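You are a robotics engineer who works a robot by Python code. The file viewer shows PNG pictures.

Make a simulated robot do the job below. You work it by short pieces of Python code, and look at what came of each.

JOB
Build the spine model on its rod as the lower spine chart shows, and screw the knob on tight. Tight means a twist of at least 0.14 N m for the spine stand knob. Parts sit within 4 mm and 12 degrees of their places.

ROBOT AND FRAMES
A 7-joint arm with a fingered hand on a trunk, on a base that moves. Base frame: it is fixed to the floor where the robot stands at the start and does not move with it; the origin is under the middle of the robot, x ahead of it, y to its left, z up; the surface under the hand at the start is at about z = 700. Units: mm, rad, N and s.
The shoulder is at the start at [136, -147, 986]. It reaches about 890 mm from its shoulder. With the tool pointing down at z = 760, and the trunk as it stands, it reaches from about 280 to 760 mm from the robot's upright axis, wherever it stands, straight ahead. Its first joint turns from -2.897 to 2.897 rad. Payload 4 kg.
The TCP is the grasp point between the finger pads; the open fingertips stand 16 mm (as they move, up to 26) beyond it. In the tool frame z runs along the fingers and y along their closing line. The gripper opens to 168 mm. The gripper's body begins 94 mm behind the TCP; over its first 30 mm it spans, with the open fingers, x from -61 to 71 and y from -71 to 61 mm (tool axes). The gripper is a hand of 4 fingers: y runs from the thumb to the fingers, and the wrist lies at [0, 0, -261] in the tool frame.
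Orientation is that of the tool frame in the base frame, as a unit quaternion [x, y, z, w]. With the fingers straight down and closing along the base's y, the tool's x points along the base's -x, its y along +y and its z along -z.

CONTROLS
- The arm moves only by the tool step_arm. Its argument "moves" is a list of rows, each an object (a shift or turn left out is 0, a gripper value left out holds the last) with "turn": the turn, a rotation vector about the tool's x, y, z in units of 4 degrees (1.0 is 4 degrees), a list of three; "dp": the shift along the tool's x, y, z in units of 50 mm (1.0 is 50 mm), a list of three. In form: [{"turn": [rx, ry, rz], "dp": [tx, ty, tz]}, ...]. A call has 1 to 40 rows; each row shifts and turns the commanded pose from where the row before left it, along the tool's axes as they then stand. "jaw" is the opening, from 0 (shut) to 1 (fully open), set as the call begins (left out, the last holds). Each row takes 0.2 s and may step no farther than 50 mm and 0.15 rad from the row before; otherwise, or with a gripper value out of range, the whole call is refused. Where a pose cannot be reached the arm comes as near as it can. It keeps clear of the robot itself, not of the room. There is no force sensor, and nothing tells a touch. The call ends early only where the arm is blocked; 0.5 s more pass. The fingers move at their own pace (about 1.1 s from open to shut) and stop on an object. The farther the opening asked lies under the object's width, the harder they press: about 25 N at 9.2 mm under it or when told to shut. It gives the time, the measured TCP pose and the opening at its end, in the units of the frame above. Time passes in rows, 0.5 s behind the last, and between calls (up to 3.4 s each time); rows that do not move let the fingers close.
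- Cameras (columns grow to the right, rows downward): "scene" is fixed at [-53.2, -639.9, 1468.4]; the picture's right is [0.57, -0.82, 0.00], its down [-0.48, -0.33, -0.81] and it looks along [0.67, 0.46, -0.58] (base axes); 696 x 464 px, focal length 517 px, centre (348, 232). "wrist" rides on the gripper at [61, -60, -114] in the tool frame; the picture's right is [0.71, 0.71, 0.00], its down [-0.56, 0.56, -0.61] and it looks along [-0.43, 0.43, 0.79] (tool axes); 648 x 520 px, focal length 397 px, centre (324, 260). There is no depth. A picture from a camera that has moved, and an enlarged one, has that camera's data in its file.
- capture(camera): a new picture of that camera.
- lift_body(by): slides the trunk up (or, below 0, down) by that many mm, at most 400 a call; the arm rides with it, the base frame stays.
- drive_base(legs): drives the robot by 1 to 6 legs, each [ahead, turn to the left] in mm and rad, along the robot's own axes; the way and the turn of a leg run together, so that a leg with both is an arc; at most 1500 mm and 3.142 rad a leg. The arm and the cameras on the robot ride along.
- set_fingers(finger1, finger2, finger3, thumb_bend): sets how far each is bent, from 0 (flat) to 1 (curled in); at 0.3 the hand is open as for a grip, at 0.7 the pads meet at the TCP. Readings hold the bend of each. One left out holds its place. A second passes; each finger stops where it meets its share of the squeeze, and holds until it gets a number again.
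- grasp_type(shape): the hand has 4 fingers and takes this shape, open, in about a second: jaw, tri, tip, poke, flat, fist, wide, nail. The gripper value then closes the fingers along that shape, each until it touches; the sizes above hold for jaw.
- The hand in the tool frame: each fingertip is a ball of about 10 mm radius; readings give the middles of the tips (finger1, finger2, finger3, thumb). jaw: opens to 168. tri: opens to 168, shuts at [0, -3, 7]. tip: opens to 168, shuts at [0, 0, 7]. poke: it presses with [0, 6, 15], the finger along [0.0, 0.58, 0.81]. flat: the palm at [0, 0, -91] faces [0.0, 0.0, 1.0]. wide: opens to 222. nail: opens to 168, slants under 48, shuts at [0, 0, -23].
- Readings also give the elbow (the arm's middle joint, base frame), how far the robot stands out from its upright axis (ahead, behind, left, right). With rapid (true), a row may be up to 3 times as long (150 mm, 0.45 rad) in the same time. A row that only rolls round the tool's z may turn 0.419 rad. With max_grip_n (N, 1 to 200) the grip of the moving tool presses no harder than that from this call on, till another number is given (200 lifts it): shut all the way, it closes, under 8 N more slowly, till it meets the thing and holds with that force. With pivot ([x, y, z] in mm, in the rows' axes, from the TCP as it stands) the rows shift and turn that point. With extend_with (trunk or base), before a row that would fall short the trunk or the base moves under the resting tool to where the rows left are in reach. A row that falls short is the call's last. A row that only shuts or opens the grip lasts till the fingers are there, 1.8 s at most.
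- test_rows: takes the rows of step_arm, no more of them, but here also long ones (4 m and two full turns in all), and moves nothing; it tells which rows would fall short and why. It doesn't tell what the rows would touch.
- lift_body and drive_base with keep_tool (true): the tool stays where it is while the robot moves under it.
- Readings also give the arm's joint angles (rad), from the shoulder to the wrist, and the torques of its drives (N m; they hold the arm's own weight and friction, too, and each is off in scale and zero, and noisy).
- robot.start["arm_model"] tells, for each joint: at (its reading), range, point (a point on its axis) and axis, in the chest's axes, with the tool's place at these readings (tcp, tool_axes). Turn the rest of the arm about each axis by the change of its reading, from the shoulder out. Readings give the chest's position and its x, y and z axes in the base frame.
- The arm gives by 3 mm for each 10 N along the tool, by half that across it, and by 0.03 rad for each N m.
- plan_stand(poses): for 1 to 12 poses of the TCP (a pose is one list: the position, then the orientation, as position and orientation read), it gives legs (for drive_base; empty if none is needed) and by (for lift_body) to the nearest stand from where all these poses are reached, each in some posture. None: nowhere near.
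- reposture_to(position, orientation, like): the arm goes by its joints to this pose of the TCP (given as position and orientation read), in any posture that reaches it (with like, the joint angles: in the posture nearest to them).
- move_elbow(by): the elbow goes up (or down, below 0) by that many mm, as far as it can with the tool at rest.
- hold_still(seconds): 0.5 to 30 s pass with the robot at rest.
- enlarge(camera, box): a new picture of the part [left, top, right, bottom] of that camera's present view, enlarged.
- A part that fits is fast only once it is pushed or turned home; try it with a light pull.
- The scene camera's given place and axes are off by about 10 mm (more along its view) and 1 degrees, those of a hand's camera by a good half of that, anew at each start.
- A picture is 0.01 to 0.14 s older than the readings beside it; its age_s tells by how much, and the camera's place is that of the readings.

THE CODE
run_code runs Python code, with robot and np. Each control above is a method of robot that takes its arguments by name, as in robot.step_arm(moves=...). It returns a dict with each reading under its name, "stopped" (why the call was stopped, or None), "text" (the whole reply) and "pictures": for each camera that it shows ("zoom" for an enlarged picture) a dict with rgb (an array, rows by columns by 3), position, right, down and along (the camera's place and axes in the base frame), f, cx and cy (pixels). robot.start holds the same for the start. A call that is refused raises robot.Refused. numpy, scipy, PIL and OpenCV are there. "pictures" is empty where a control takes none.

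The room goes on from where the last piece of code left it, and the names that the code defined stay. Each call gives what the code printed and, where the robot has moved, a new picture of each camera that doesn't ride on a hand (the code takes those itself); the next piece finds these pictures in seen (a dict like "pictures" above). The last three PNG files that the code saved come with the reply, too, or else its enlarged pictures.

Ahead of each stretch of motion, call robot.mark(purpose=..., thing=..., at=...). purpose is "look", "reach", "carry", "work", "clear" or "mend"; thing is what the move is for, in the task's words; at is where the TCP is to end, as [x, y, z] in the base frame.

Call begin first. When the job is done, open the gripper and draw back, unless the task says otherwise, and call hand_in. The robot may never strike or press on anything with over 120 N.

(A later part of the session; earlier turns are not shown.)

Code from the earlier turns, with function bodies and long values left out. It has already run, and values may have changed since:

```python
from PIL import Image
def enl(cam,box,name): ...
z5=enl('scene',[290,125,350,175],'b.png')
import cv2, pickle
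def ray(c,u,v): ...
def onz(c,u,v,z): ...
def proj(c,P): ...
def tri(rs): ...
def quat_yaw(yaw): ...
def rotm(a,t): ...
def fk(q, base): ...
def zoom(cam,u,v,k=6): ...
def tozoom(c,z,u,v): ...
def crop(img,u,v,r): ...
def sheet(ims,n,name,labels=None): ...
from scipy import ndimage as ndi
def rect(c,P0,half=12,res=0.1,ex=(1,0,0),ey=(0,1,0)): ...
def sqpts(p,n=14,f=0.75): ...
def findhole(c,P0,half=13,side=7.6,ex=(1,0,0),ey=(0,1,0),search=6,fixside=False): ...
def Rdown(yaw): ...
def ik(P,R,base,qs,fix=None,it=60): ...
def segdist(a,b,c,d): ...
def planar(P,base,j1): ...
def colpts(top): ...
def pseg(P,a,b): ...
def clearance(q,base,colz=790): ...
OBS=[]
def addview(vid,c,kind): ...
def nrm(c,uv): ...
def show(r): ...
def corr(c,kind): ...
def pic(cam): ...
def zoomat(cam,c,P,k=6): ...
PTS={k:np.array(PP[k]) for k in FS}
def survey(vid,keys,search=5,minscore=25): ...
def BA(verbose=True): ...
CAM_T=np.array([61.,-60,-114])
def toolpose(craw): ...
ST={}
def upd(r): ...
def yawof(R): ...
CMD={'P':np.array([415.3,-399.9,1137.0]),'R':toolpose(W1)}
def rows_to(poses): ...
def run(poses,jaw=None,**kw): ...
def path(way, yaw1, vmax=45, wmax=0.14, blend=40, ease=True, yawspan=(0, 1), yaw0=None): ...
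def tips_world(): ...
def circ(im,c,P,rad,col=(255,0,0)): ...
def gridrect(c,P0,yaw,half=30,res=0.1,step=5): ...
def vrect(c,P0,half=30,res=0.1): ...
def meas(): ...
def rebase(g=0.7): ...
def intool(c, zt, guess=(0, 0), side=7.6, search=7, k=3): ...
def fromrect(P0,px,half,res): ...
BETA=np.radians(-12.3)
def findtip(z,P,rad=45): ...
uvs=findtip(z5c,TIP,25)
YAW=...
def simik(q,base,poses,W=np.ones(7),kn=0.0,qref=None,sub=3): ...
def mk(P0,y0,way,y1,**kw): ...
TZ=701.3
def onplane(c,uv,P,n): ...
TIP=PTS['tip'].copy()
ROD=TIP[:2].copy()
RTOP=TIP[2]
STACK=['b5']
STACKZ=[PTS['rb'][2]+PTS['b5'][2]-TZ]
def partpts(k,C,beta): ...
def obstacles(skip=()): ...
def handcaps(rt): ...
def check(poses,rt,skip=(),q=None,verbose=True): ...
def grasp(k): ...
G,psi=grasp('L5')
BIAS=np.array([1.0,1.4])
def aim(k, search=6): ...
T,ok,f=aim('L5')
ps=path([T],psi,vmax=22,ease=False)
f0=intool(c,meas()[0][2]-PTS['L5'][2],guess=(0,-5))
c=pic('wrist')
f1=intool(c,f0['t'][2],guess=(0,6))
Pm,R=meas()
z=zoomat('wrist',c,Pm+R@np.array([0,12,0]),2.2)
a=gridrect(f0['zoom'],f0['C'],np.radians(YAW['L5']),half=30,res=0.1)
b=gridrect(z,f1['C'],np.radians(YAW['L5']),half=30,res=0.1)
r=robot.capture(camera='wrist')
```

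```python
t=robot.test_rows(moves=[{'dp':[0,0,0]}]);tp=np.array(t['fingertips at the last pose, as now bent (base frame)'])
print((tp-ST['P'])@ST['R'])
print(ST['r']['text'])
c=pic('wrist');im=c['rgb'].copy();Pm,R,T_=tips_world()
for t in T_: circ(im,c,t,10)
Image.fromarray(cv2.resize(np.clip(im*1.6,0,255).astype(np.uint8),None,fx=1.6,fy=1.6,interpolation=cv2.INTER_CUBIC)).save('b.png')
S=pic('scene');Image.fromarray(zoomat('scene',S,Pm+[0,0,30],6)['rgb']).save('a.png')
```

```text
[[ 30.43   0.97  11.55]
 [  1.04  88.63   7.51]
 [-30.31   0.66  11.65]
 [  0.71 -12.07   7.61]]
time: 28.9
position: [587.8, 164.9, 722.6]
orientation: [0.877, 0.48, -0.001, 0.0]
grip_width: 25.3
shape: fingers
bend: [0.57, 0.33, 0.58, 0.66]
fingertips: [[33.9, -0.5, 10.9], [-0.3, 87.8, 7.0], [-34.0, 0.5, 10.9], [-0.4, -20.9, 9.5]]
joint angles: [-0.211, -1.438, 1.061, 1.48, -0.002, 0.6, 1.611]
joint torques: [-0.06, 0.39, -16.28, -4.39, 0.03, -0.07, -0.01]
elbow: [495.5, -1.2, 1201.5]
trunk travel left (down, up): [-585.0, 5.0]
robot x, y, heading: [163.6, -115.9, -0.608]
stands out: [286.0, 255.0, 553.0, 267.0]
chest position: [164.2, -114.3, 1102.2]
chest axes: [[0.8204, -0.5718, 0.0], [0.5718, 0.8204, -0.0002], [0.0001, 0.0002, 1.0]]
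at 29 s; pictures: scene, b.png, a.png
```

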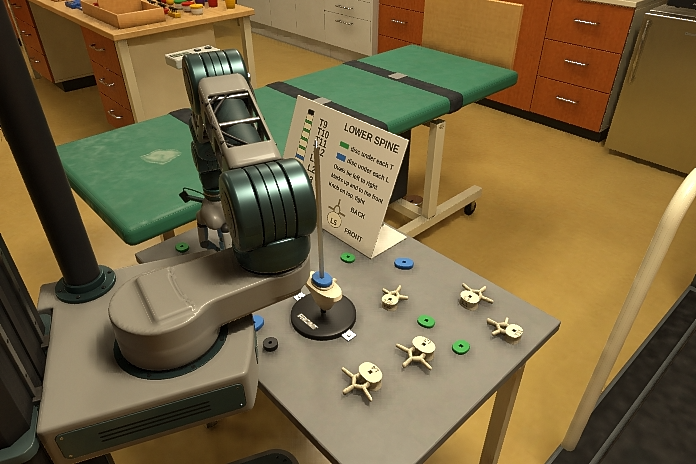

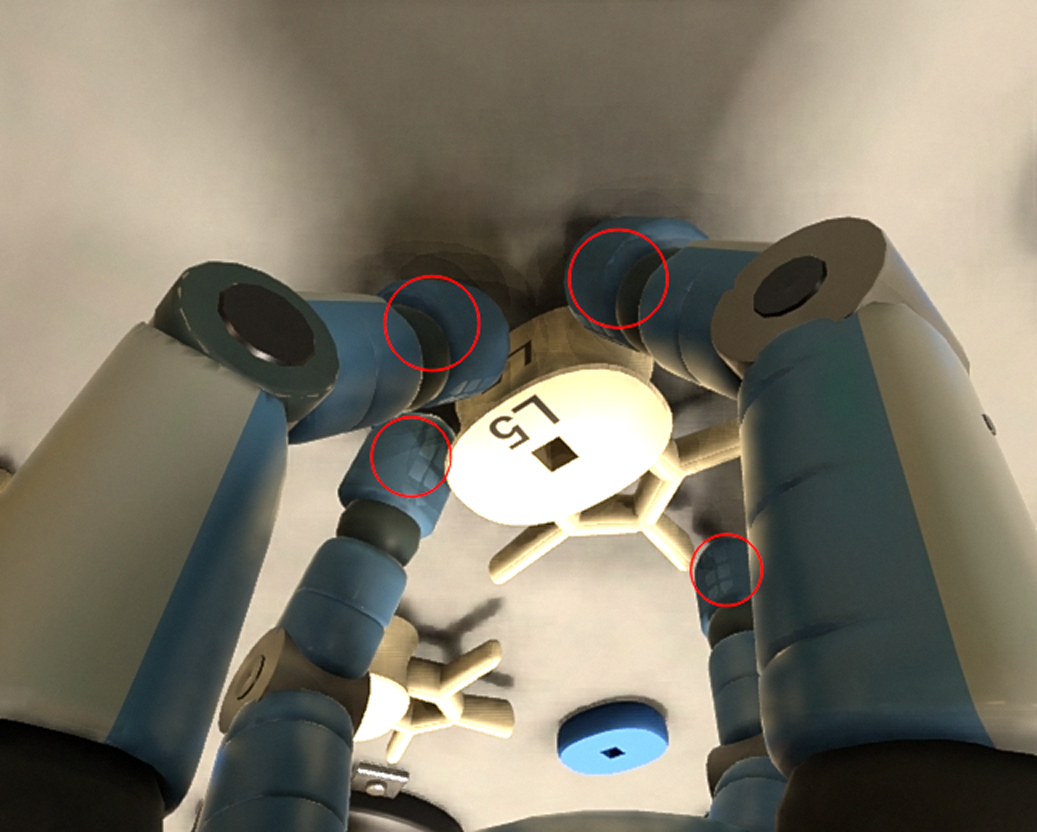

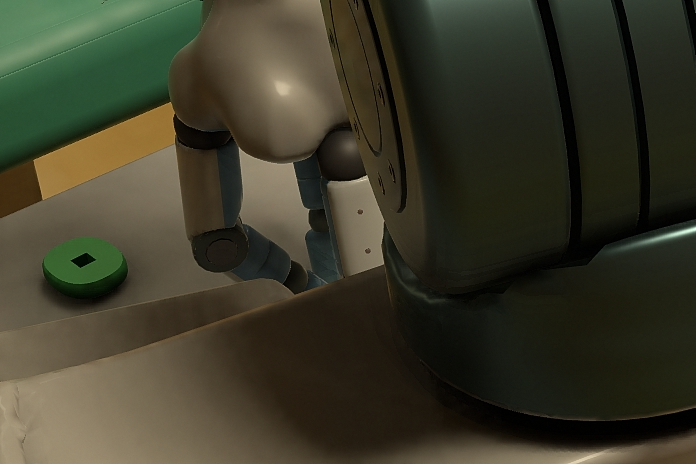

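```python
c=pic('wrist');f1=intool(c,f0['t'][2],guess=(2,13));Pm,R=meas()
PTS['L5'][:2]=(Pm+R@np.r_[f1['t'][:2]-BIAS,0])[:2];YAW['L5']=np.degrees(yawof(R))+90-f1['yawt'];print(PTS['L5'],YAW['L5'])
OBS[:]=[o for o in OBS if o[1]!='L5' or o[0] in('S','W0','W6')];OBS[:]=[(v,'L5old' if k=='L5' else k,m) for v,k,m in OBS];PTS['L5old']=np.array([582,167,728.5])
def grasp(k,flip=False):
    b=np.radians(YAW[k])+(np.pi if flip else 0)
    if k[0] in 'LT': return np.r_[PTS[k][:2],max(720.5,(PTS[k][2]+TZ)/2+7.5)],b
    return np.r_[PTS[k][:2],717.8],b
G,psi=grasp('L5')
robot.mark(purpose='mend',thing='vertebra L5',at=[float(v) for v in G])
P=CMD['P'].copy()
ps=[(P,CMD['R']),(P+[0,0,2],CMD['R'])]
sv=dict(CMD);CMD['P']=ps[-1][0]
ps+=path([P+[0,0,45],[G[0],G[1],775]],psi,blend=15,yawspan=(0.55,1),vmax=25,ease=False);CMD.update(sv)
print(np.array([np.r_[p,np.degrees(yawof(R_))] for p,R_ in ps]))
check(ps,[93,93,93,93],skip=[]);print(robot.test_rows(moves=rows_to(ps))['text'])
```

```text
hole in tool [ 2.29 13.74 -6.58] side 7.63 yaw 6.5 rms 0.01 sc 130
[598.61 159.16 728.53] -39.09321396002892
[[ 587.19  165.74  722.38 -122.6 ]
 [ 587.19  165.74  724.38 -122.6 ]
 [ 587.19  165.74  748.63 -122.6 ]
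 [ 587.26  165.71  756.94 -116.91]
 [ 587.48  165.58  759.27 -109.13]
 [ 587.92  165.32  761.57 -101.35]
 [ 588.6   164.93  763.78  -93.57]
 [ 589.51  164.41  765.88  -85.78]
 [ 590.64  163.76  767.84  -78.  ]
 [ 591.96  162.99  769.62  -70.22]
 [ 593.47  162.13  771.2   -62.44]
 [ 595.11  161.18  772.59  -54.66]
 [ 596.84  160.18  773.82  -46.87]
 [ 598.61  159.16  775.    -39.09]]
14 rows; end q [-0.17 -1.46  0.94  1.49  0.    0.71  0.13] j4 1.47 1.5 j7 0.13 1.61 {'hand-L5': (7, 1), 'hand-L2': (24, 5), 'hand-T12': (38, 1), 'hand-T9': (46, 0), 'hand-g1': (45, 8), 'hand-b1': (31, 0)}
every row is in reach
fingertips at the last pose, as now bent (base frame): [[577.0, 178.0, 764.0], [656.0, 227.0, 768.0], [624.0, 139.0, 764.0], [592.0, 148.0, 768.0]]
at 29 s; pictures: scene, 196_zoom.png
```

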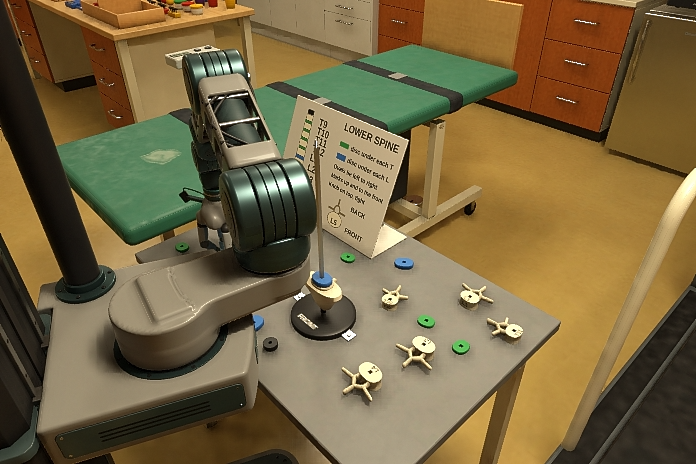

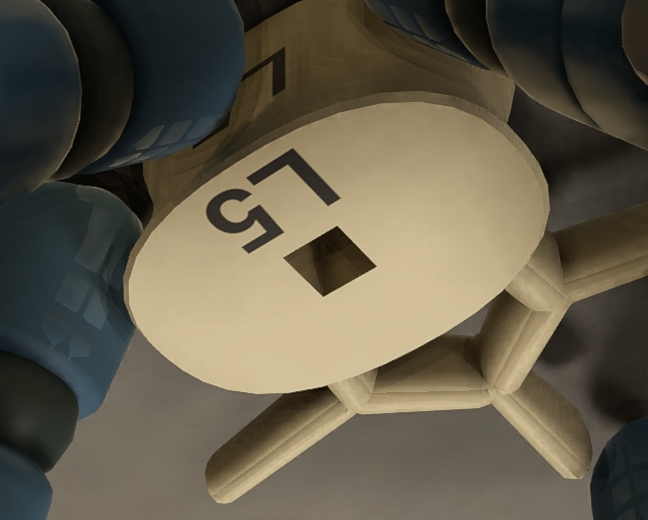

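```python
r=run(ps,jaw=1.0);show(r)
r=robot.grasp_type(shape='tip');upd(r);show(r)
BIAS=np.array([1.0,1.4])
T,ok,f=aim('L5')
```

```text
t 33.6 pos [599.8 159.  774.8] err [ 1.19 -0.16 -0.2 ] rot(mrad) [-2.43  5.11 -1.05] w 167.9 q [-0.16 -1.45  0.94  1.49 -0.01  0.71  0.13] chest 1102.0
t 33.6 stop None pos [599.8, 159.0, 774.8] q [0.335, 0.942, -0.002, -0.002] w 167.9
 joints [-0.164, -1.454, 0.937, 1.494, -0.005, 0.714, 0.126] base [163.6, -115.9, -0.608] chest 1102.0 tq [0.61, 0.18, -16.25, -4.58, 0.1, -0.03, 0.04]
 bend [0.3, 0.3, 0.3, 0.3] tips [[94.0, -0.1, 6.5], [0.5, 93.8, 6.6], [-94.2, -0.6, 6.9], [0.5, -94.5, 7.0]]
t 34.5 stop None pos [599.7, 158.5, 775.0] q [0.336, 0.942, -0.001, -0.002] w 167.9
 joints [-0.162, -1.456, 0.935, 1.496, -0.005, 0.714, 0.129] base [163.6, -115.9, -0.608] chest 1102.0 tq [-0.11, 0.37, -16.05, -4.74, -0.03, 0.02, 0.0]
 bend [0.08, 0.3, 0.07, 0.3] tips [[120.3, -0.1, -10.1], [0.5, 93.8, 6.6], [-121.5, 0.3, -10.4], [0.5, -94.5, 7.0]]
hole in tool [-4.15  3.57 46.23] side 7.71 yaw 9.7 rms 0.01 sc 142
aim L5 [603.96 157.59 722.56] vs plan [598.61 159.16 722.42] ok True
at 34 s; pictures: scene, a.png
```

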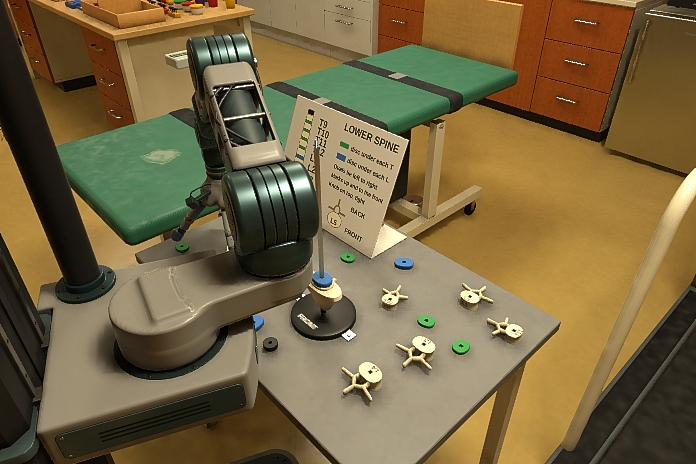

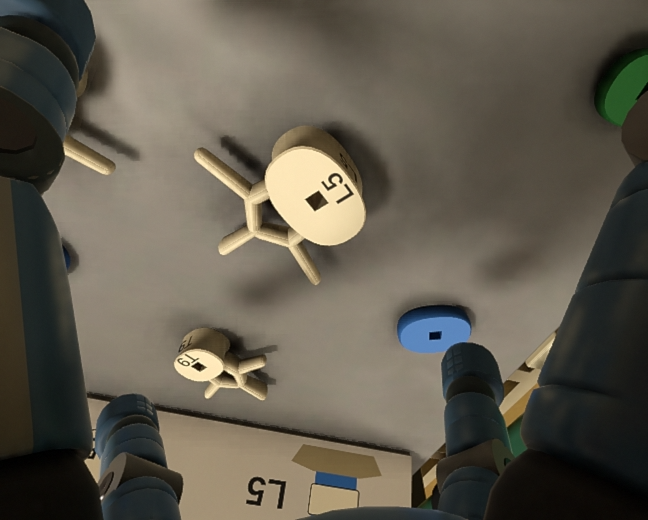

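```python
def setpart(k,f):
    Pm,R=meas();PTS[k][:2]=(Pm+R@np.r_[f['t'][:2]-BIAS,0])[:2]
    y=np.degrees(yawof(R))-f['yawt'];YAW[k]=YAW[k]+((y-YAW[k]+45)%90-45)
setpart('L5',f);G,psi=grasp('L5');print(PTS['L5'],YAW['L5'])
def handcaps(rt):
    C=[]
    for r_,d in zip(rt,[(1,0),(0,1),(-1,0),(0,-1)]):
        d=np.array(d+(0,),float);zt=6 if r_<100 else -11;tp=d*r_+[0,0,zt];kn=d*min(96,0.45*r_+50)+[0,0,-38 if r_<100 else -55];bs=d*46+[0,0,-92]
        C+=[(tp,kn,12.5),(kn,bs,14),(bs+[0,0,-16],bs+[0,0,-25],24)]
    C+=[(np.array([30,-30,-135.]),np.array([64,-63,-122.]),18),(np.array([0,0,-135.]),np.array([0,0,-150.]),44)]
    return C
R1=Rdown(psi);P=CMD['P']
ps=path([np.r_[T[:2],P[2]-22]],psi,vmax=12,wmax=0.09,ease=False)+[(np.r_[T[:2],T[2]+dz],R1) for dz in (16,5,0)]
check(ps,[123,45,123,45],skip=['L5']);check(ps,[123,93,123,93],skip=['L5'])
r=run(ps,jaw=69/168);show(r)
c=pic('wrist');f0=intool(c,meas()[0][2]-PTS['L5'][2])
if np.hypot(*(f0['t'][:2]-BIAS))<2.5:
    r=run([(CMD['P'],CMD['R'])],jaw=0,max_grip_n=15);show(r)
    c=pic('wrist');f1=intool(c,f0['t'][2])
Image.fromarray(c['rgb']).save('a.png')
```

```text
[604.81 156.17 728.53] -48.915892745868696
5 rows; end q [-0.2  -1.41  1.08  1.44  0.    0.62  0.29] j4 1.44 1.48 j7 0.21 0.29 {'hand-T9': (32, 4), 'hand-g1': (24, 4), 'hand-b1': (43, 4), 'hand-b3': (41, 4)}
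5 rows; end q [-0.2  -1.41  1.08  1.44  0.    0.62  0.29] j4 1.44 1.48 j7 0.21 0.29 {'hand-L2': (38, 4), 'hand-T12': (34, 4), 'hand-T9': (32, 4), 'hand-g1': (24, 4), 'hand-b1': (2, 4), 'hand-b3': (41, 4)}
t 36.0 pos [605.4 157.2 722.5] err [ 1.44 -0.39 -0.06] rot(mrad) [ 1.82 -0.83 -1.99] w 72.7 q [-0.2  -1.41  1.07  1.46 -0.    0.61  0.29] chest 1102.0
t 36.0 stop None pos [605.4, 157.2, 722.5] q [0.415, 0.91, 0.001, 0.0] w 72.7
 joints [-0.195, -1.412, 1.07, 1.459, -0.002, 0.609, 0.286] base [163.6, -115.9, -0.608] chest 1102.0 tq [0.36, 0.03, -16.62, -4.06, 0.0, -0.07, -0.02]
 bend [0.05, 0.52, 0.04, 0.53] tips [[123.9, 0.5, -13.4], [-0.2, 47.0, 6.9], [-123.6, -0.3, -12.9], [-0.6, -44.9, 6.9]]
hole in tool [ 1.3   0.49 -6.37] side 7.70 yaw -0.1 rms 0.01 sc 93
t 37.8 pos [605.3 157.  722.3] err [ 1.34 -0.59 -0.26] rot(mrad) [ 1.82 -0.83 -1.99] w 47.8 q [-0.2  -1.41  1.07  1.46 -0.    0.61  0.29] chest 1102.0
t 37.8 stop None pos [605.3, 157.0, 722.3] q [0.415, 0.91, 0.001, 0.0] w 47.8
 joints [-0.195, -1.412, 1.07, 1.459, -0.002, 0.609, 0.286] base [163.6, -115.9, -0.608] chest 1102.0 tq [-0.13, 0.35, -16.59, -4.46, -0.01, 0.02, 0.0]
 bend [0.17, 0.59, 0.16, 0.58] tips [[109.8, 0.3, -1.9], [-0.2, 33.4, 6.4], [-110.7, -0.1, -2.1], [0.3, -32.1, 6.2]]
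hole in tool [ 0.88  1.01 -6.37] side 7.69 yaw 0.0 rms 0.02 sc 95
at 38 s; pictures: scene, a.png
```

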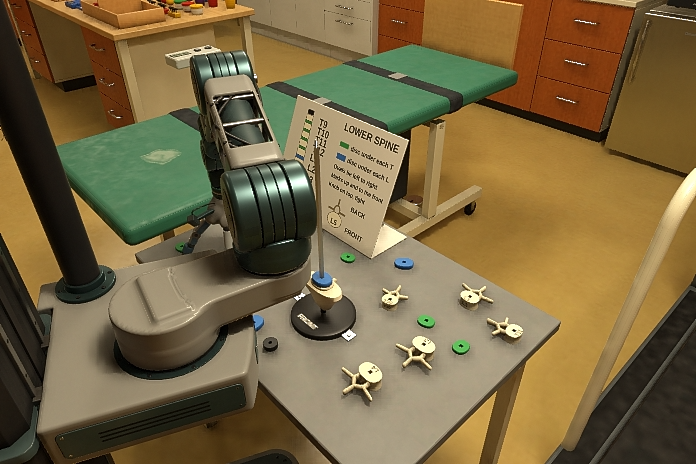

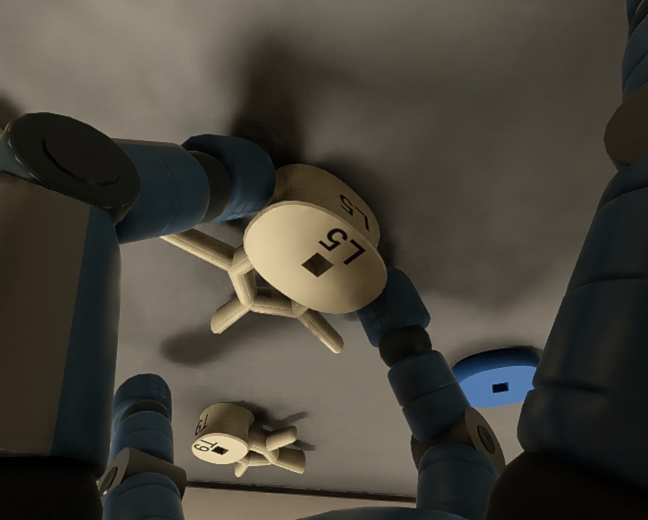

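```python
def carry(k,hover,via=None,psi1=None,yaw0=None,yawspan=(0.12,0.92),rt=(112,33,112,33),lift=120,off=(0,0)):
    P=CMD['P'].copy();psi1=BETA if psi1 is None else psi1
    E=np.r_[ROD+off,RTOP+hover];d=P[:2]-ROD;n=np.linalg.norm(d)
    if via is None: via=[np.r_[ROD+d/n*min(n,165),RTOP+hover+3]]
    ps=[(P+[0,0,7],CMD['R'])];sv=dict(CMD);CMD['P']=ps[0][0]
    ps+=path([P+[0,0,lift]]+via+[E],psi1,blend=70,yawspan=yawspan,yaw0=yaw0,vmax=47,wmax=0.145);CMD.update(sv)
    qs,res=check(ps,rt,skip=[k]);t=robot.test_rows(moves=rows_to(ps))['text'].split('\n')[0];print(t)
    return ps,res,t.startswith('every row')
def tipintool(c):
    R=toolpose(c['raw']);Pc=np.array(c['raw']['position'])-R@CAM_T;Pm,_=meas()
    z=zoomat('wrist',c,TIP,6);uv=findtip(z,TIP,60)
    o,d=ray(z,*uv);zt=Pc[2]-(Pm[2]-RTOP);X=o+d*(zt-o[2])/d[2]
    return X,z,uv
def lineup(k,zt,ref=None):
    c=pic('wrist');f=intool(c,zt,guess=BIAS);X,z,uv=tipintool(c)
    print('tip',X,'hole',f['C'],'wrist-only correction',(X-f['C'])[:2])
    S=pic('scene');zs=zoomat('scene',S,f['C']-[0,0,25],6)
    fs=findhole(zs,f['C'],half=12,search=4);out=dict(d=(X-f['C'])[:2],f=f,ds=None)
    if fs['rms']<0.2 and fs['score']>25 and abs(fs['side']-7.5)<0.4:
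        Hh,e=tri([ray(zs,*fs['uv']),ray(f['zoom'],*f['uv'])]);Tt,e2=tri([ray(z,*uv),ray(corr(z5,'scene'),*uvs)])
        o,d=ray(zs,*fs['uv']);h=np.array([d[1],-d[0],0]);h/=np.linalg.norm(h)
        Pm,_=meas();Hs=o+d*(Pm[2]-zt-o[2])/d[2]
        print('scene hole',Hs,'side',round(fs['side'],2),'yaw',round(fs['yaw']-90,1),'correction',(TIP-Hs)[:2],'across',round((TIP-Hs)@h,2),'wrist across',round((X-f['C'])@h,2),'tri',(Tt-Hh)[:2])
        out['ds']=(h[:2],(TIP-Hs)@h)
    ims=[c['rgb'],zoomat('wrist',c,f['C']-[0,0,20],2.2)['rgb']]
    if ref is not None:
        m=c['rgb'].copy();m[...,0]=ref['rgb'][...,0];ims[0]=m
    Image.fromarray(np.hstack(ims)).save('a.png');Image.fromarray(zs['rgb']).save('b.png')
    return out
REF=c;ZT=f0['t'][2]
robot.mark(purpose='carry',thing='vertebra L5',at=[float(TIP[0]),float(TIP[1]),1045.])
ps,res,ok=carry('L5',78)
if ok and min(v[0] for v in res.values())>12:
    r=run(ps);show(r);LU=lineup('L5',ZT,REF)
```

```text
16 rows; end q [ 0.29 -1.4  -0.14  1.55 -0.    1.73 -0.86] j4 1.36 1.58 j7 -0.86 0.29 {'hand-T9': (38, 0), 'hand-g1': (32, 0)}
every row is in reach
t 41.6 pos [ 558.4 -150.3 1189.1] err [ 0.7  -0.21  0.84] rot(mrad) [ 0.21  1.99 -1.78] w 47.8 q [ 0.24 -1.33 -0.18  1.57  0.01  1.75 -0.88] chest 1100.0
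t 41.6 stop None pos [558.4, -150.3, 1189.1] q [0.108, 0.994, 0.0, -0.001] w 47.8
 joints [0.241, -1.333, -0.176, 1.573, 0.01, 1.747, -0.883] base [163.6, -115.9, -0.608] chest 1100.0 tq [-0.48, 0.8, -5.86, -6.46, -0.01, 0.12, 0.01]
 bend [0.27, 0.59, 0.27, 0.58] tips [[96.8, 0.6, 3.8], [-0.2, 33.4, 6.4], [-96.7, -0.2, 5.0], [0.3, -32.1, 6.2]]
hole in tool [ 0.52  1.04 -6.37] side 7.66 yaw 0.4 rms 0.03 sc 146
tip px 343.1 267.5 area mm2 47.5
tip [ 557.59 -148.45 1109.86] hole [ 558.12 -152.24 1194.66] wrist-only correction [-0.53  3.8 ]
scene hole [ 556.47 -150.73 1195.06] side 7.34 yaw -13.3 correction [1.23 0.64] across 0.27 wrist across -3.28 tri [1.32 2.9 ]
at 42 s; pictures: scene, a.png, b.png
```

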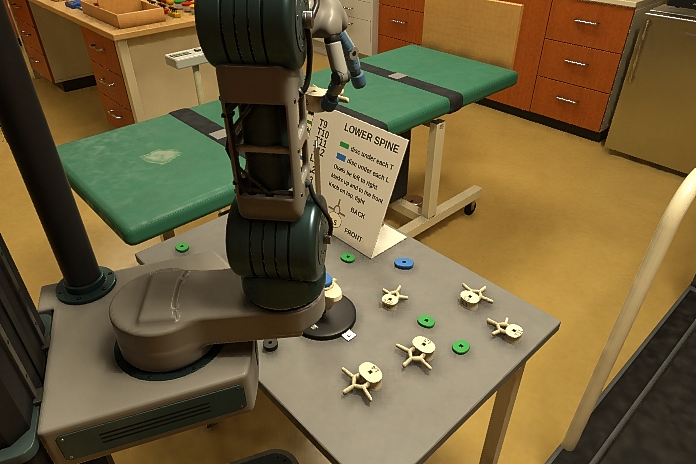

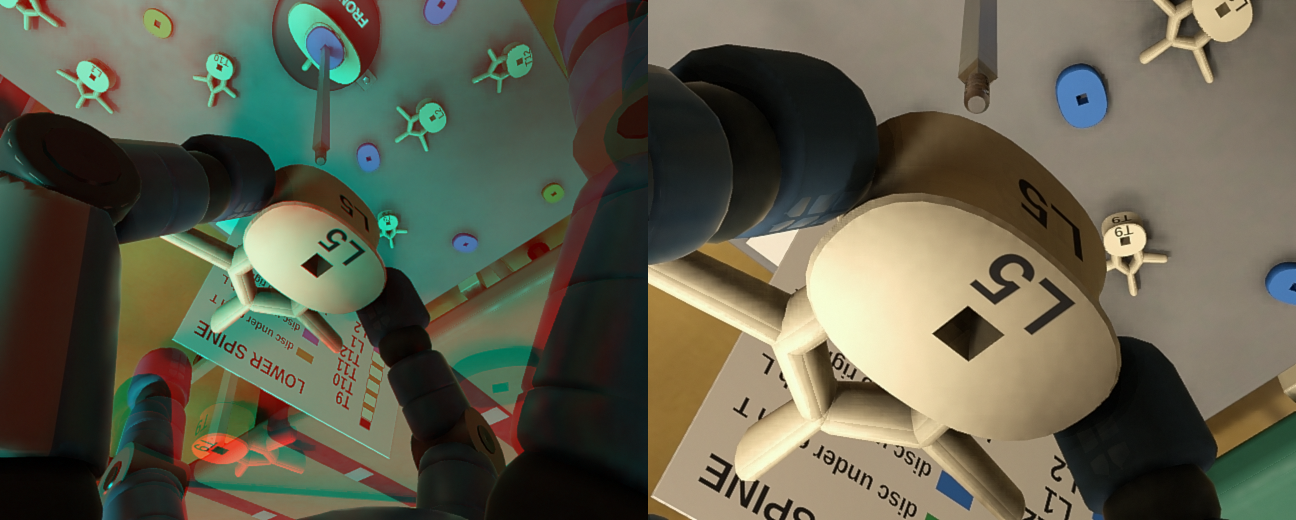

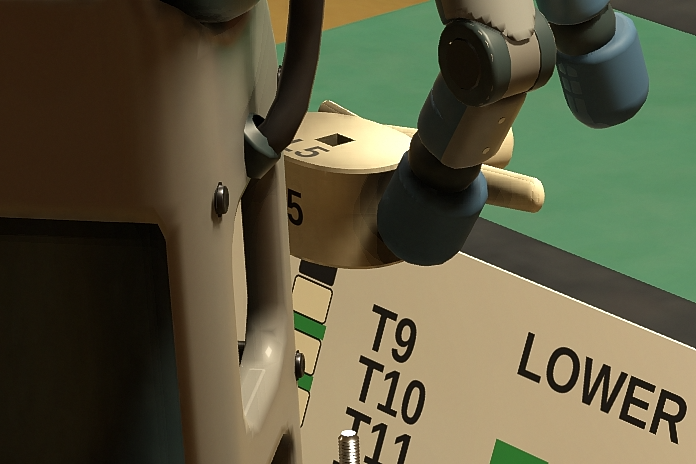

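```python
def findtip2(z,X0,search=4):
    res=0.05;half=search+4
    im,g=rect(z,X0,half,res);F=cv2.GaussianBlur(im.astype(np.float32),(0,0),1.6)
    gx=cv2.Sobel(F,cv2.CV_32F,1,0,ksize=3);gy=cv2.Sobel(F,cv2.CV_32F,0,1,ksize=3)
    a=np.linspace(0,2*np.pi,48,endpoint=False);ca,sa=np.cos(a),np.sin(a)
    def score(cx,cy,rad=1.97):
        px=(cx[...,None]+rad*ca+half)/res;py=(cy[...,None]+rad*sa+half)/res;s=0
        for ch in range(3):
            s=s+ndi.map_coordinates(gx[...,ch],[py,px],order=1)*ca+ndi.map_coordinates(gy[...,ch],[py,px],order=1)*sa
        return np.sqrt(np.maximum(-s,0)).mean(-1)
    t=np.arange(-search,search+.01,0.1);CX,CY=np.meshgrid(t,t);s=score(CX,CY);j=np.unravel_index(s.argmax(),s.shape)
    t=np.arange(-.15,.151,0.025);CX2,CY2=np.meshgrid(CX[j]+t,CY[j]+t);s2=score(CX2,CY2);j2=np.unravel_index(s2.argmax(),s2.shape)
    p=np.array([CX2[j2],CY2[j2]]);v=im.copy();cv2.circle(v,tuple(((p+half)/res).round().astype(int)),int(1.97/res),(255,0,0),1)
    return X0+np.r_[p,0],s2.max(),v[::-1]
def tipintool(c):
    R=toolpose(c['raw']);Pc=np.array(c['raw']['position'])-R@CAM_T;Pm,_=meas()
    z=zoomat('wrist',c,TIP,6);X,s,v=findtip2(z,TIP+Pc-Pm);Image.fromarray(v).save('c.png');print('tip score',round(s,1))
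    return X,z,proj(z,X)
LU=lineup('L5',ZT,REF)
Image.open('c.png').save('c.png')
```

```text
hole in tool [ 0.52  1.04 -6.37] side 7.66 yaw 0.4 rms 0.03 sc 133
tip score 15.3
tip [ 558.5  -152.37 1109.86] hole [ 558.12 -152.24 1194.66] wrist-only correction [ 0.38 -0.13]
scene hole [ 556.47 -150.73 1195.06] side 7.34 yaw -13.3 correction [1.23 0.64] across 0.27 wrist across 0.34 tri [0.54 0.01]
at 42 s; pictures: a.png, b.png, c.png
```

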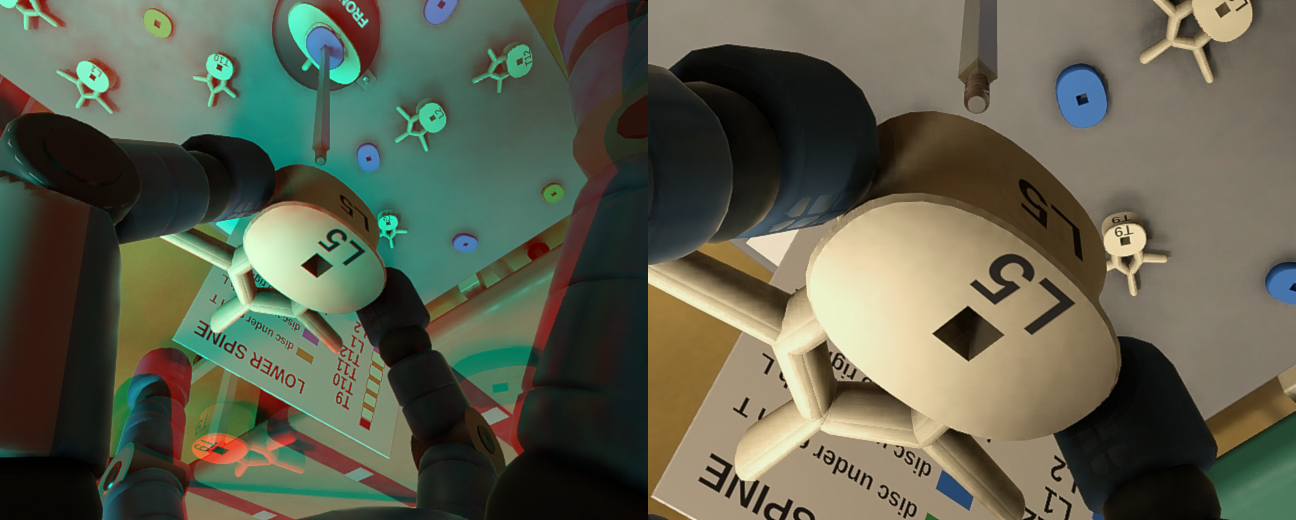

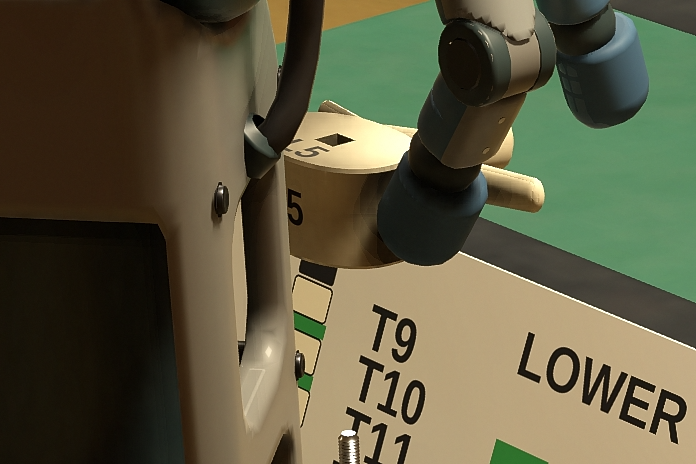

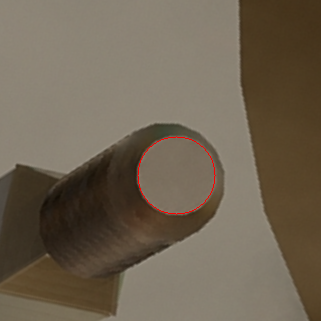

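```python
def thread(k,d,zt,dyaw=0.0,zend=1042):
    Pm,_=meas();h=PTS[k][2]-TZ
    gap=(Pm[2]-zt-h)-RTOP;P=CMD['P']+np.r_[d,0];R=rotm([0,0,1],dyaw)@CMD['R']
    tot=Pm[2]-zend
    ds=[gap*0.4,gap-10,gap-3]+[gap+x for x in (2,8,14,20,28)]
    rest=tot-ds[-1]
    if rest>3:
        n=int(np.ceil(rest/22))+1;w=np.ones(n);w[0]=0.7;w[-1]=0.5;ds+=list(ds[-1]+np.cumsum(w)/w.sum()*rest)
    else: ds=[x for x in ds if x<tot-2]+[tot]
    r=run([(P-[0,0,x],R) for x in ds])
    c=pic('wrist');Pm,Rm=meas();z=zoomat('wrist',c,Pm+[0,0,10],1.8)
    f=None;print('torques',r['joint torques'],'tips',r['fingertips'])
    im=z['rgb'].copy();circ(im,z,np.array(c['raw']['position'])+toolpose(c['raw'])@(np.r_[LU['f']['t']]-CAM_T),1.0)
    S=pic('scene');zs=zoomat('scene',S,np.r_[ROD,Pm[2]+20],4.5)
    Image.fromarray(im).save('a.png');Image.fromarray(zs['rgb']).save('b.png')
    return r
r=thread('L5',(0.5,0.0),ZT)
```

```text
t 44.5 pos [ 558.7 -151.5 1042. ] err [ 0.5  -1.41  0.43] rot(mrad) [ 0.43  3.98 -1.78] w 48.2 q [ 0.33 -1.43 -0.14  2.05 -0.    1.23 -0.86] chest 1100.0
torques [0.19, 0.35, -7.02, -6.41, -0.05, -0.06, 0.0] tips [[96.8, 0.6, 3.8], [-0.2, 33.4, 6.4], [-96.7, -0.2, 5.0], [0.3, -32.1, 6.2]]
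at 45 s; pictures: scene, a.png, b.png
```

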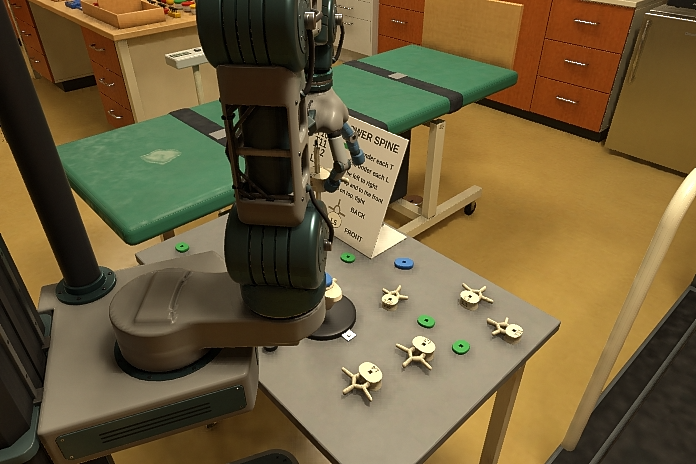

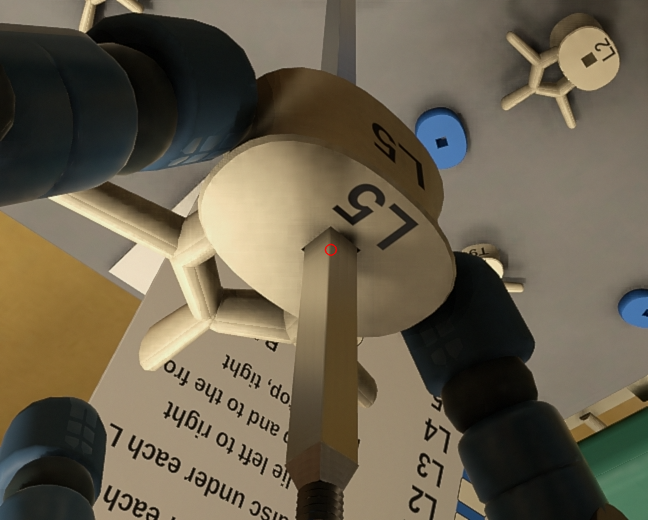

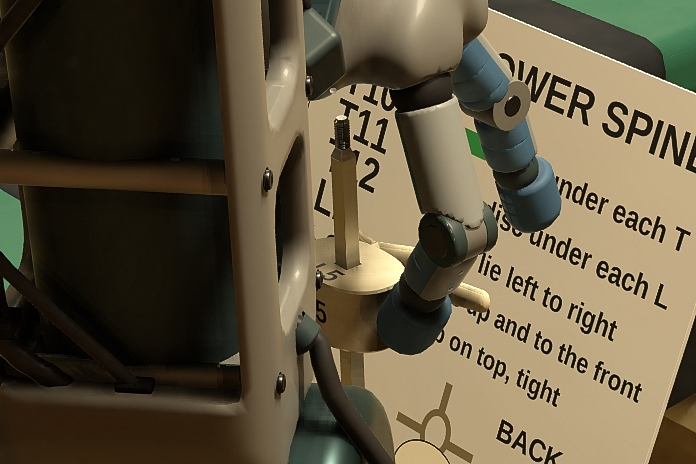

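```python
def release(k,shape,name):
    robot.mark(purpose='clear',thing=name,at=[float(TIP[0]),float(TIP[1]),1150.])
    r=robot.grasp_type(shape=shape);upd(r)
    STACK.append(k);STACKZ.append(STACKZ[-1]+PTS[k][2]-TZ)
    c=pic('wrist');z=zoomat('wrist',c,np.r_[ROD,STACKZ[-1]],3);im=z['rgb'].copy()
    R=toolpose(c['raw']);Pc=np.array(c['raw']['position'])-R@CAM_T
    circ(im,z,np.r_[ROD,STACKZ[-1]]+Pc-meas()[0],1.0)
    Image.fromarray(im).save('a.png');print('stack top',STACKZ[-1],'tips',r['fingertips'])
release('L5','jaw','vertebra L5')
G,psi=grasp('b4');rebase(0.5);P=CMD['P']
for via in ([[640,-270,1150],[800,-260,900]],[[650,-230,1150],[800,-235,900]],[[600,-330,1150],[800,-280,900]]):
    ps=path([[P[0],P[1],1160]]+via+[[G[0],G[1]-6,790],[G[0],G[1],760]],psi,blend=70,yawspan=(0.15,0.8))
    ps2=ps+[(G,Rdown(psi))]
    qs,res=check(ps2,[42]*4,skip=['b4']);print(qs[:,0],robot.test_rows(moves=rows_to(ps2))['text'].split('\n')[0])
```

```text
stack top 837.9935616908617 tips [[93.9, 0.4, 6.9], [0.4, 89.9, 8.2], [-92.8, -0.2, 6.4], [0.6, -91.7, 8.4]]
17 rows; end q [ 0.15 -0.88  1.19  1.21  0.    0.74 -1.91] j4 1.21 1.99 j7 -1.97 -0.86 {'arm-rod': (21, 16), 'arm-chart': (25, 16), 'hand-rod': (23, 1), 'hand-chart': (20, 16), 'hand-T10': (28, 16)}
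[0.32 0.29 0.29 0.33 0.37 0.39 0.39 0.38 0.36 0.34 0.31 0.27 0.24 0.22 0.19 0.17 0.15] every row is in reach
17 rows; end q [ 0.14 -0.88  1.18  1.22  0.    0.74 -1.91] j4 1.22 1.99 j7 -1.94 -0.86 {'arm-rod': (21, 16), 'arm-chart': (25, 16), 'hand-rod': (23, 2), 'hand-chart': (20, 16), 'hand-T10': (28, 16)}
[0.32 0.29 0.28 0.3  0.32 0.33 0.33 0.33 0.32 0.3  0.27 0.25 0.22 0.21 0.18 0.17 0.14] every row is in reach
19 rows; end q [ 0.15 -0.88  1.19  1.21  0.    0.74 -1.91] j4 1.21 1.99 j7 -2.01 -0.86 {'arm-rod': (21, 18), 'arm-chart': (25, 18), 'hand-rod': (21, 2), 'hand-chart': (20, 18), 'hand-T10': (28, 18)}
[0.32 0.3  0.3  0.36 0.44 0.49 0.52 0.51 0.48 0.45 0.42 0.37 0.33 0.28 0.25 0.22 0.19 0.17 0.15] every row is in reach
at 45 s; pictures: scene, a.png
```

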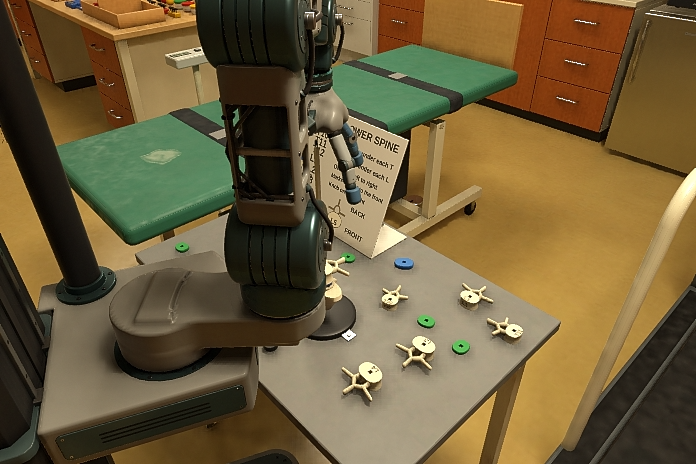

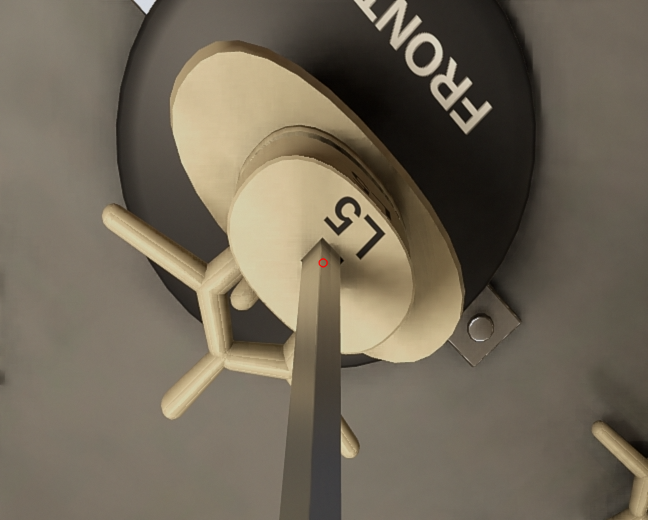

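```python
robot.mark(purpose='reach',thing='blue disc for L4',at=[float(v) for v in G])
ps=path([[P[0],P[1],1160],[640,-270,1150],[800,-260,900],[G[0],G[1]-4,800],[G[0],G[1],768]],psi,blend=70,yawspan=(0.15,0.8),vmax=47)
qs,res=check(ps,[42]*4,skip=['b4'])
r=run(ps,jaw=62/168)
T,ok,f=aim('b4')
def down(k,T,f,flip=False):
    setpart(k,f);G,psi=grasp(k,flip);R1=Rdown(psi);P=CMD['P'];h=P[2]-T[2]
    return [(np.r_[T[:2]*0.7+P[:2]*0.3,P[2]-h*0.35],R1)]+[(np.r_[T[:2],T[2]+dz],R1) for dz in (h*0.3,4,0)]
ps=down('b4',T,f);check(ps,[42]*4,skip=['b4'])
```

```text
15 rows; end q [ 0.17 -0.91  1.06  1.26  0.    0.82 -1.9 ] j4 1.26 1.99 j7 -1.97 -0.86 {'arm-rod': (41, 14), 'arm-chart': (34, 14), 'hand-rod': (23, 1), 'hand-chart': (21, 14)}
t 49.0 pos [ 807.  -204.9  767.9] err [ 0.19 -0.85 -0.1 ] rot(mrad) [ 0.    0.   -4.37] w 64.0 q [ 0.17 -0.91  1.05  1.28  0.    0.82 -1.9 ] chest 1097.7
hole in tool [-0.5  -1.01 55.25] side 7.68 yaw -0.4 rms 0.01 sc 80
aim b4 [ 809.23 -205.54  717.88] vs plan [ 806.81 -204.05  717.8 ] ok True
4 rows; end q [ 0.14 -0.86  1.18  1.21  0.    0.75 -1.92] j4 1.21 1.25 j7 -1.92 -1.91 {'arm-rod': (21, 3), 'arm-chart': (25, 3), 'hand-chart': (19, 3), 'hand-T10': (30, 3)}
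at 49 s; pictures: scene, a.png
```

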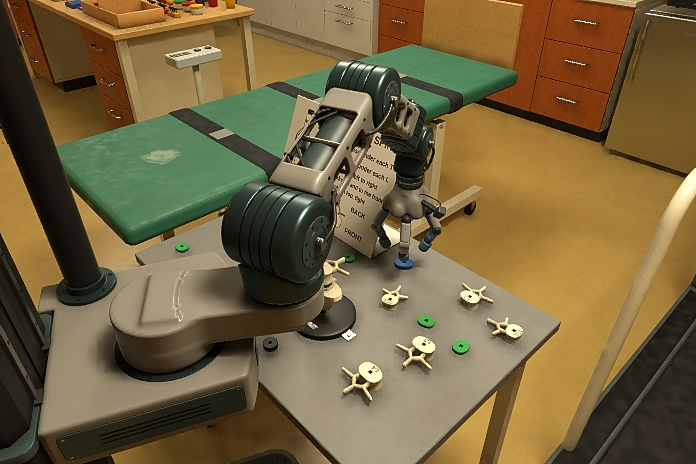

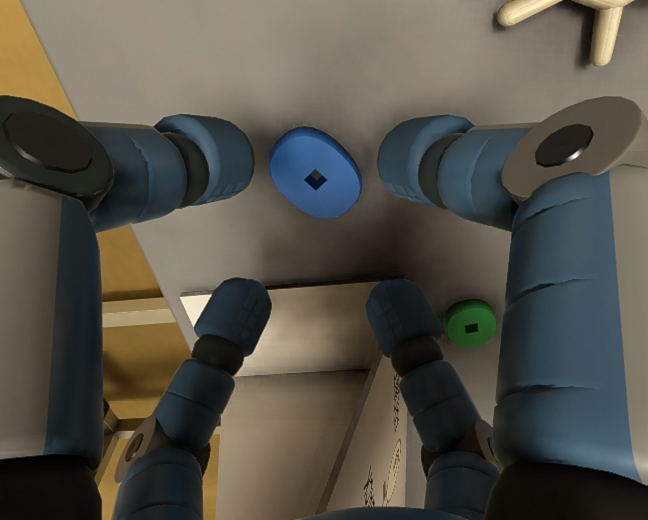

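```python
def grip(k,ps,force):
    global REF,ZT
    r=run(ps);print(' tq',r['joint torques'])
    c=pic('wrist');f0=intool(c,meas()[0][2]-PTS[k][2],guess=BIAS);ZT=f0['t'][2]
    if np.hypot(*(f0['t'][:2]-BIAS))<3 and f0['rms']<0.15:
        r=run([(CMD['P'],CMD['R'])],jaw=0,max_grip_n=force);print(' tips',r['fingertips'],'tq',r['joint torques'])
        c=pic('wrist');f1=intool(c,ZT,guess=BIAS);REF=c;Image.fromarray(c['rgb']).save('a.png')
        return f1['rms']<0.15 and abs(f1['yawt'])<3 and abs(f1['side']-f0['side'])<0.12
    Image.fromarray(c['rgb']).save('a.png');return False
okg=grip('b4',ps,12);print(okg)
ps,res,ok=carry('b4',64,via=[[775,-255,950],[670,-250,1175]],rt=[25,29,25,29],lift=90)
```

```text
t 50.3 pos [ 808.7 -206.4  718.4] err [-0.53 -0.86  0.52] rot(mrad) [ 0.    0.   -0.95] w 64.0 q [ 0.13 -0.86  1.18  1.22  0.    0.74 -1.92] chest 1097.7
 tq [-0.35, 0.79, -17.12, -5.25, 0.14, 0.03, -0.04]
hole in tool [1.11 1.13 4.79] side 7.65 yaw -0.1 rms 0.01 sc 55
t 51.9 pos [ 808.9 -206.5  718.6] err [-0.33 -0.96  0.72] rot(mrad) [ 0.    0.   -0.95] w 40.4 q [ 0.13 -0.86  1.18  1.22  0.    0.74 -1.92] chest 1097.7
 tips [[24.8, 0.2, 5.8], [0.5, 33.1, 7.5], [-25.7, -0.3, 5.0], [-0.5, -30.5, 7.1]] tq [-0.13, 0.36, -17.19, -4.84, 0.06, 0.0, -0.01]
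hole in tool [1.7  0.26 4.79] side 7.64 yaw -0.0 rms 0.01 sc 50
True
15 rows; end q [ 0.17 -1.25 -0.23  1.67 -0.    1.7  -0.88] j4 1.22 1.67 j7 -1.92 -0.88 {'arm-rod': (23, 0), 'arm-chart': (26, 0), 'hand-rod': (43, 13), 'hand-chart': (22, 0), 'hand-T10': (42, 0)}
every row is in reach
at 52 s; pictures: scene, a.png
```

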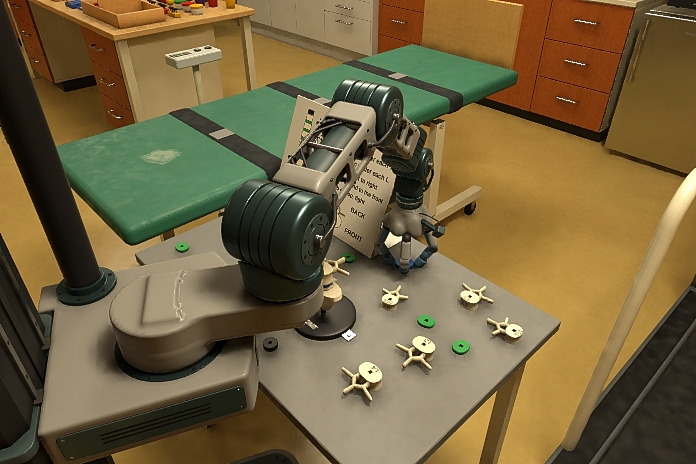

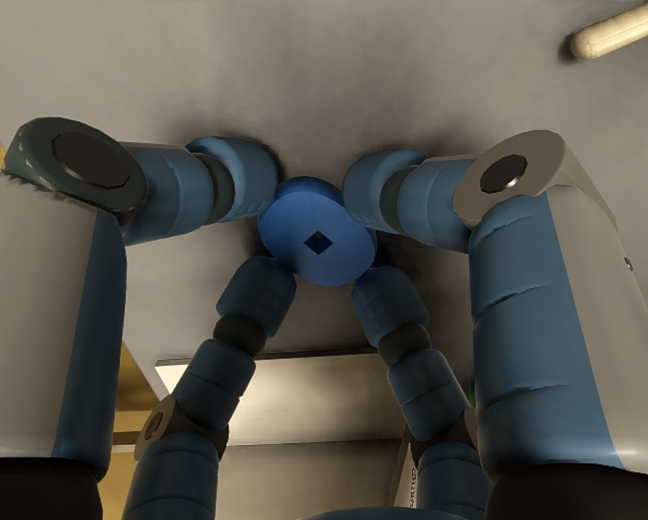

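```python
def tipsnow():
    t=robot.test_rows(moves=[{'dp':[0,0,0]}]);tp=np.array(t['fingertips at the last pose, as now bent (base frame)']);return ((tp-ST['P'])@ST['R']).round(1).tolist()
print(tipsnow())
robot.mark(purpose='carry',thing='blue disc for L4',at=[float(TIP[0]),float(TIP[1]),1045.])
r=run(ps);print(r['fingertips']);LU=lineup('b4',ZT,REF)
```

```text
[[24.7, -0.4, 6.6], [-0.9, 32.6, 7.6], [-26.7, -0.6, 6.6], [-1.1, -31.4, 7.6]]
t 56.0 pos [ 559.2 -147.6 1174.2] err [ 1.5   2.49 -0.06] rot(mrad) [ 0.43  3.98 -1.78] w 40.4 q [ 0.25 -1.34 -0.18  1.64  0.    1.69 -0.87] chest 1100.6
[[23.2, 0.0, 6.1], [0.1, 30.0, 5.9], [-25.1, 0.4, 6.0], [0.1, -27.7, 5.0]]
hole in tool [0.45 0.68 4.79] side 7.60 yaw 0.4 rms 0.15 sc 97
tip score 14.0
tip [ 559.24 -151.41 1109.84] hole [ 559.23 -149.68 1168.58] wrist-only correction [ 0.01 -1.73]
scene hole [ 554.57 -151.19 1168.99] side 7.34 yaw -13.2 correction [3.13 1.1 ] across 1.12 wrist across 1.35 tri [-1.1  -2.36]
at 56 s; pictures: scene, c.png, a.png, b.png
```

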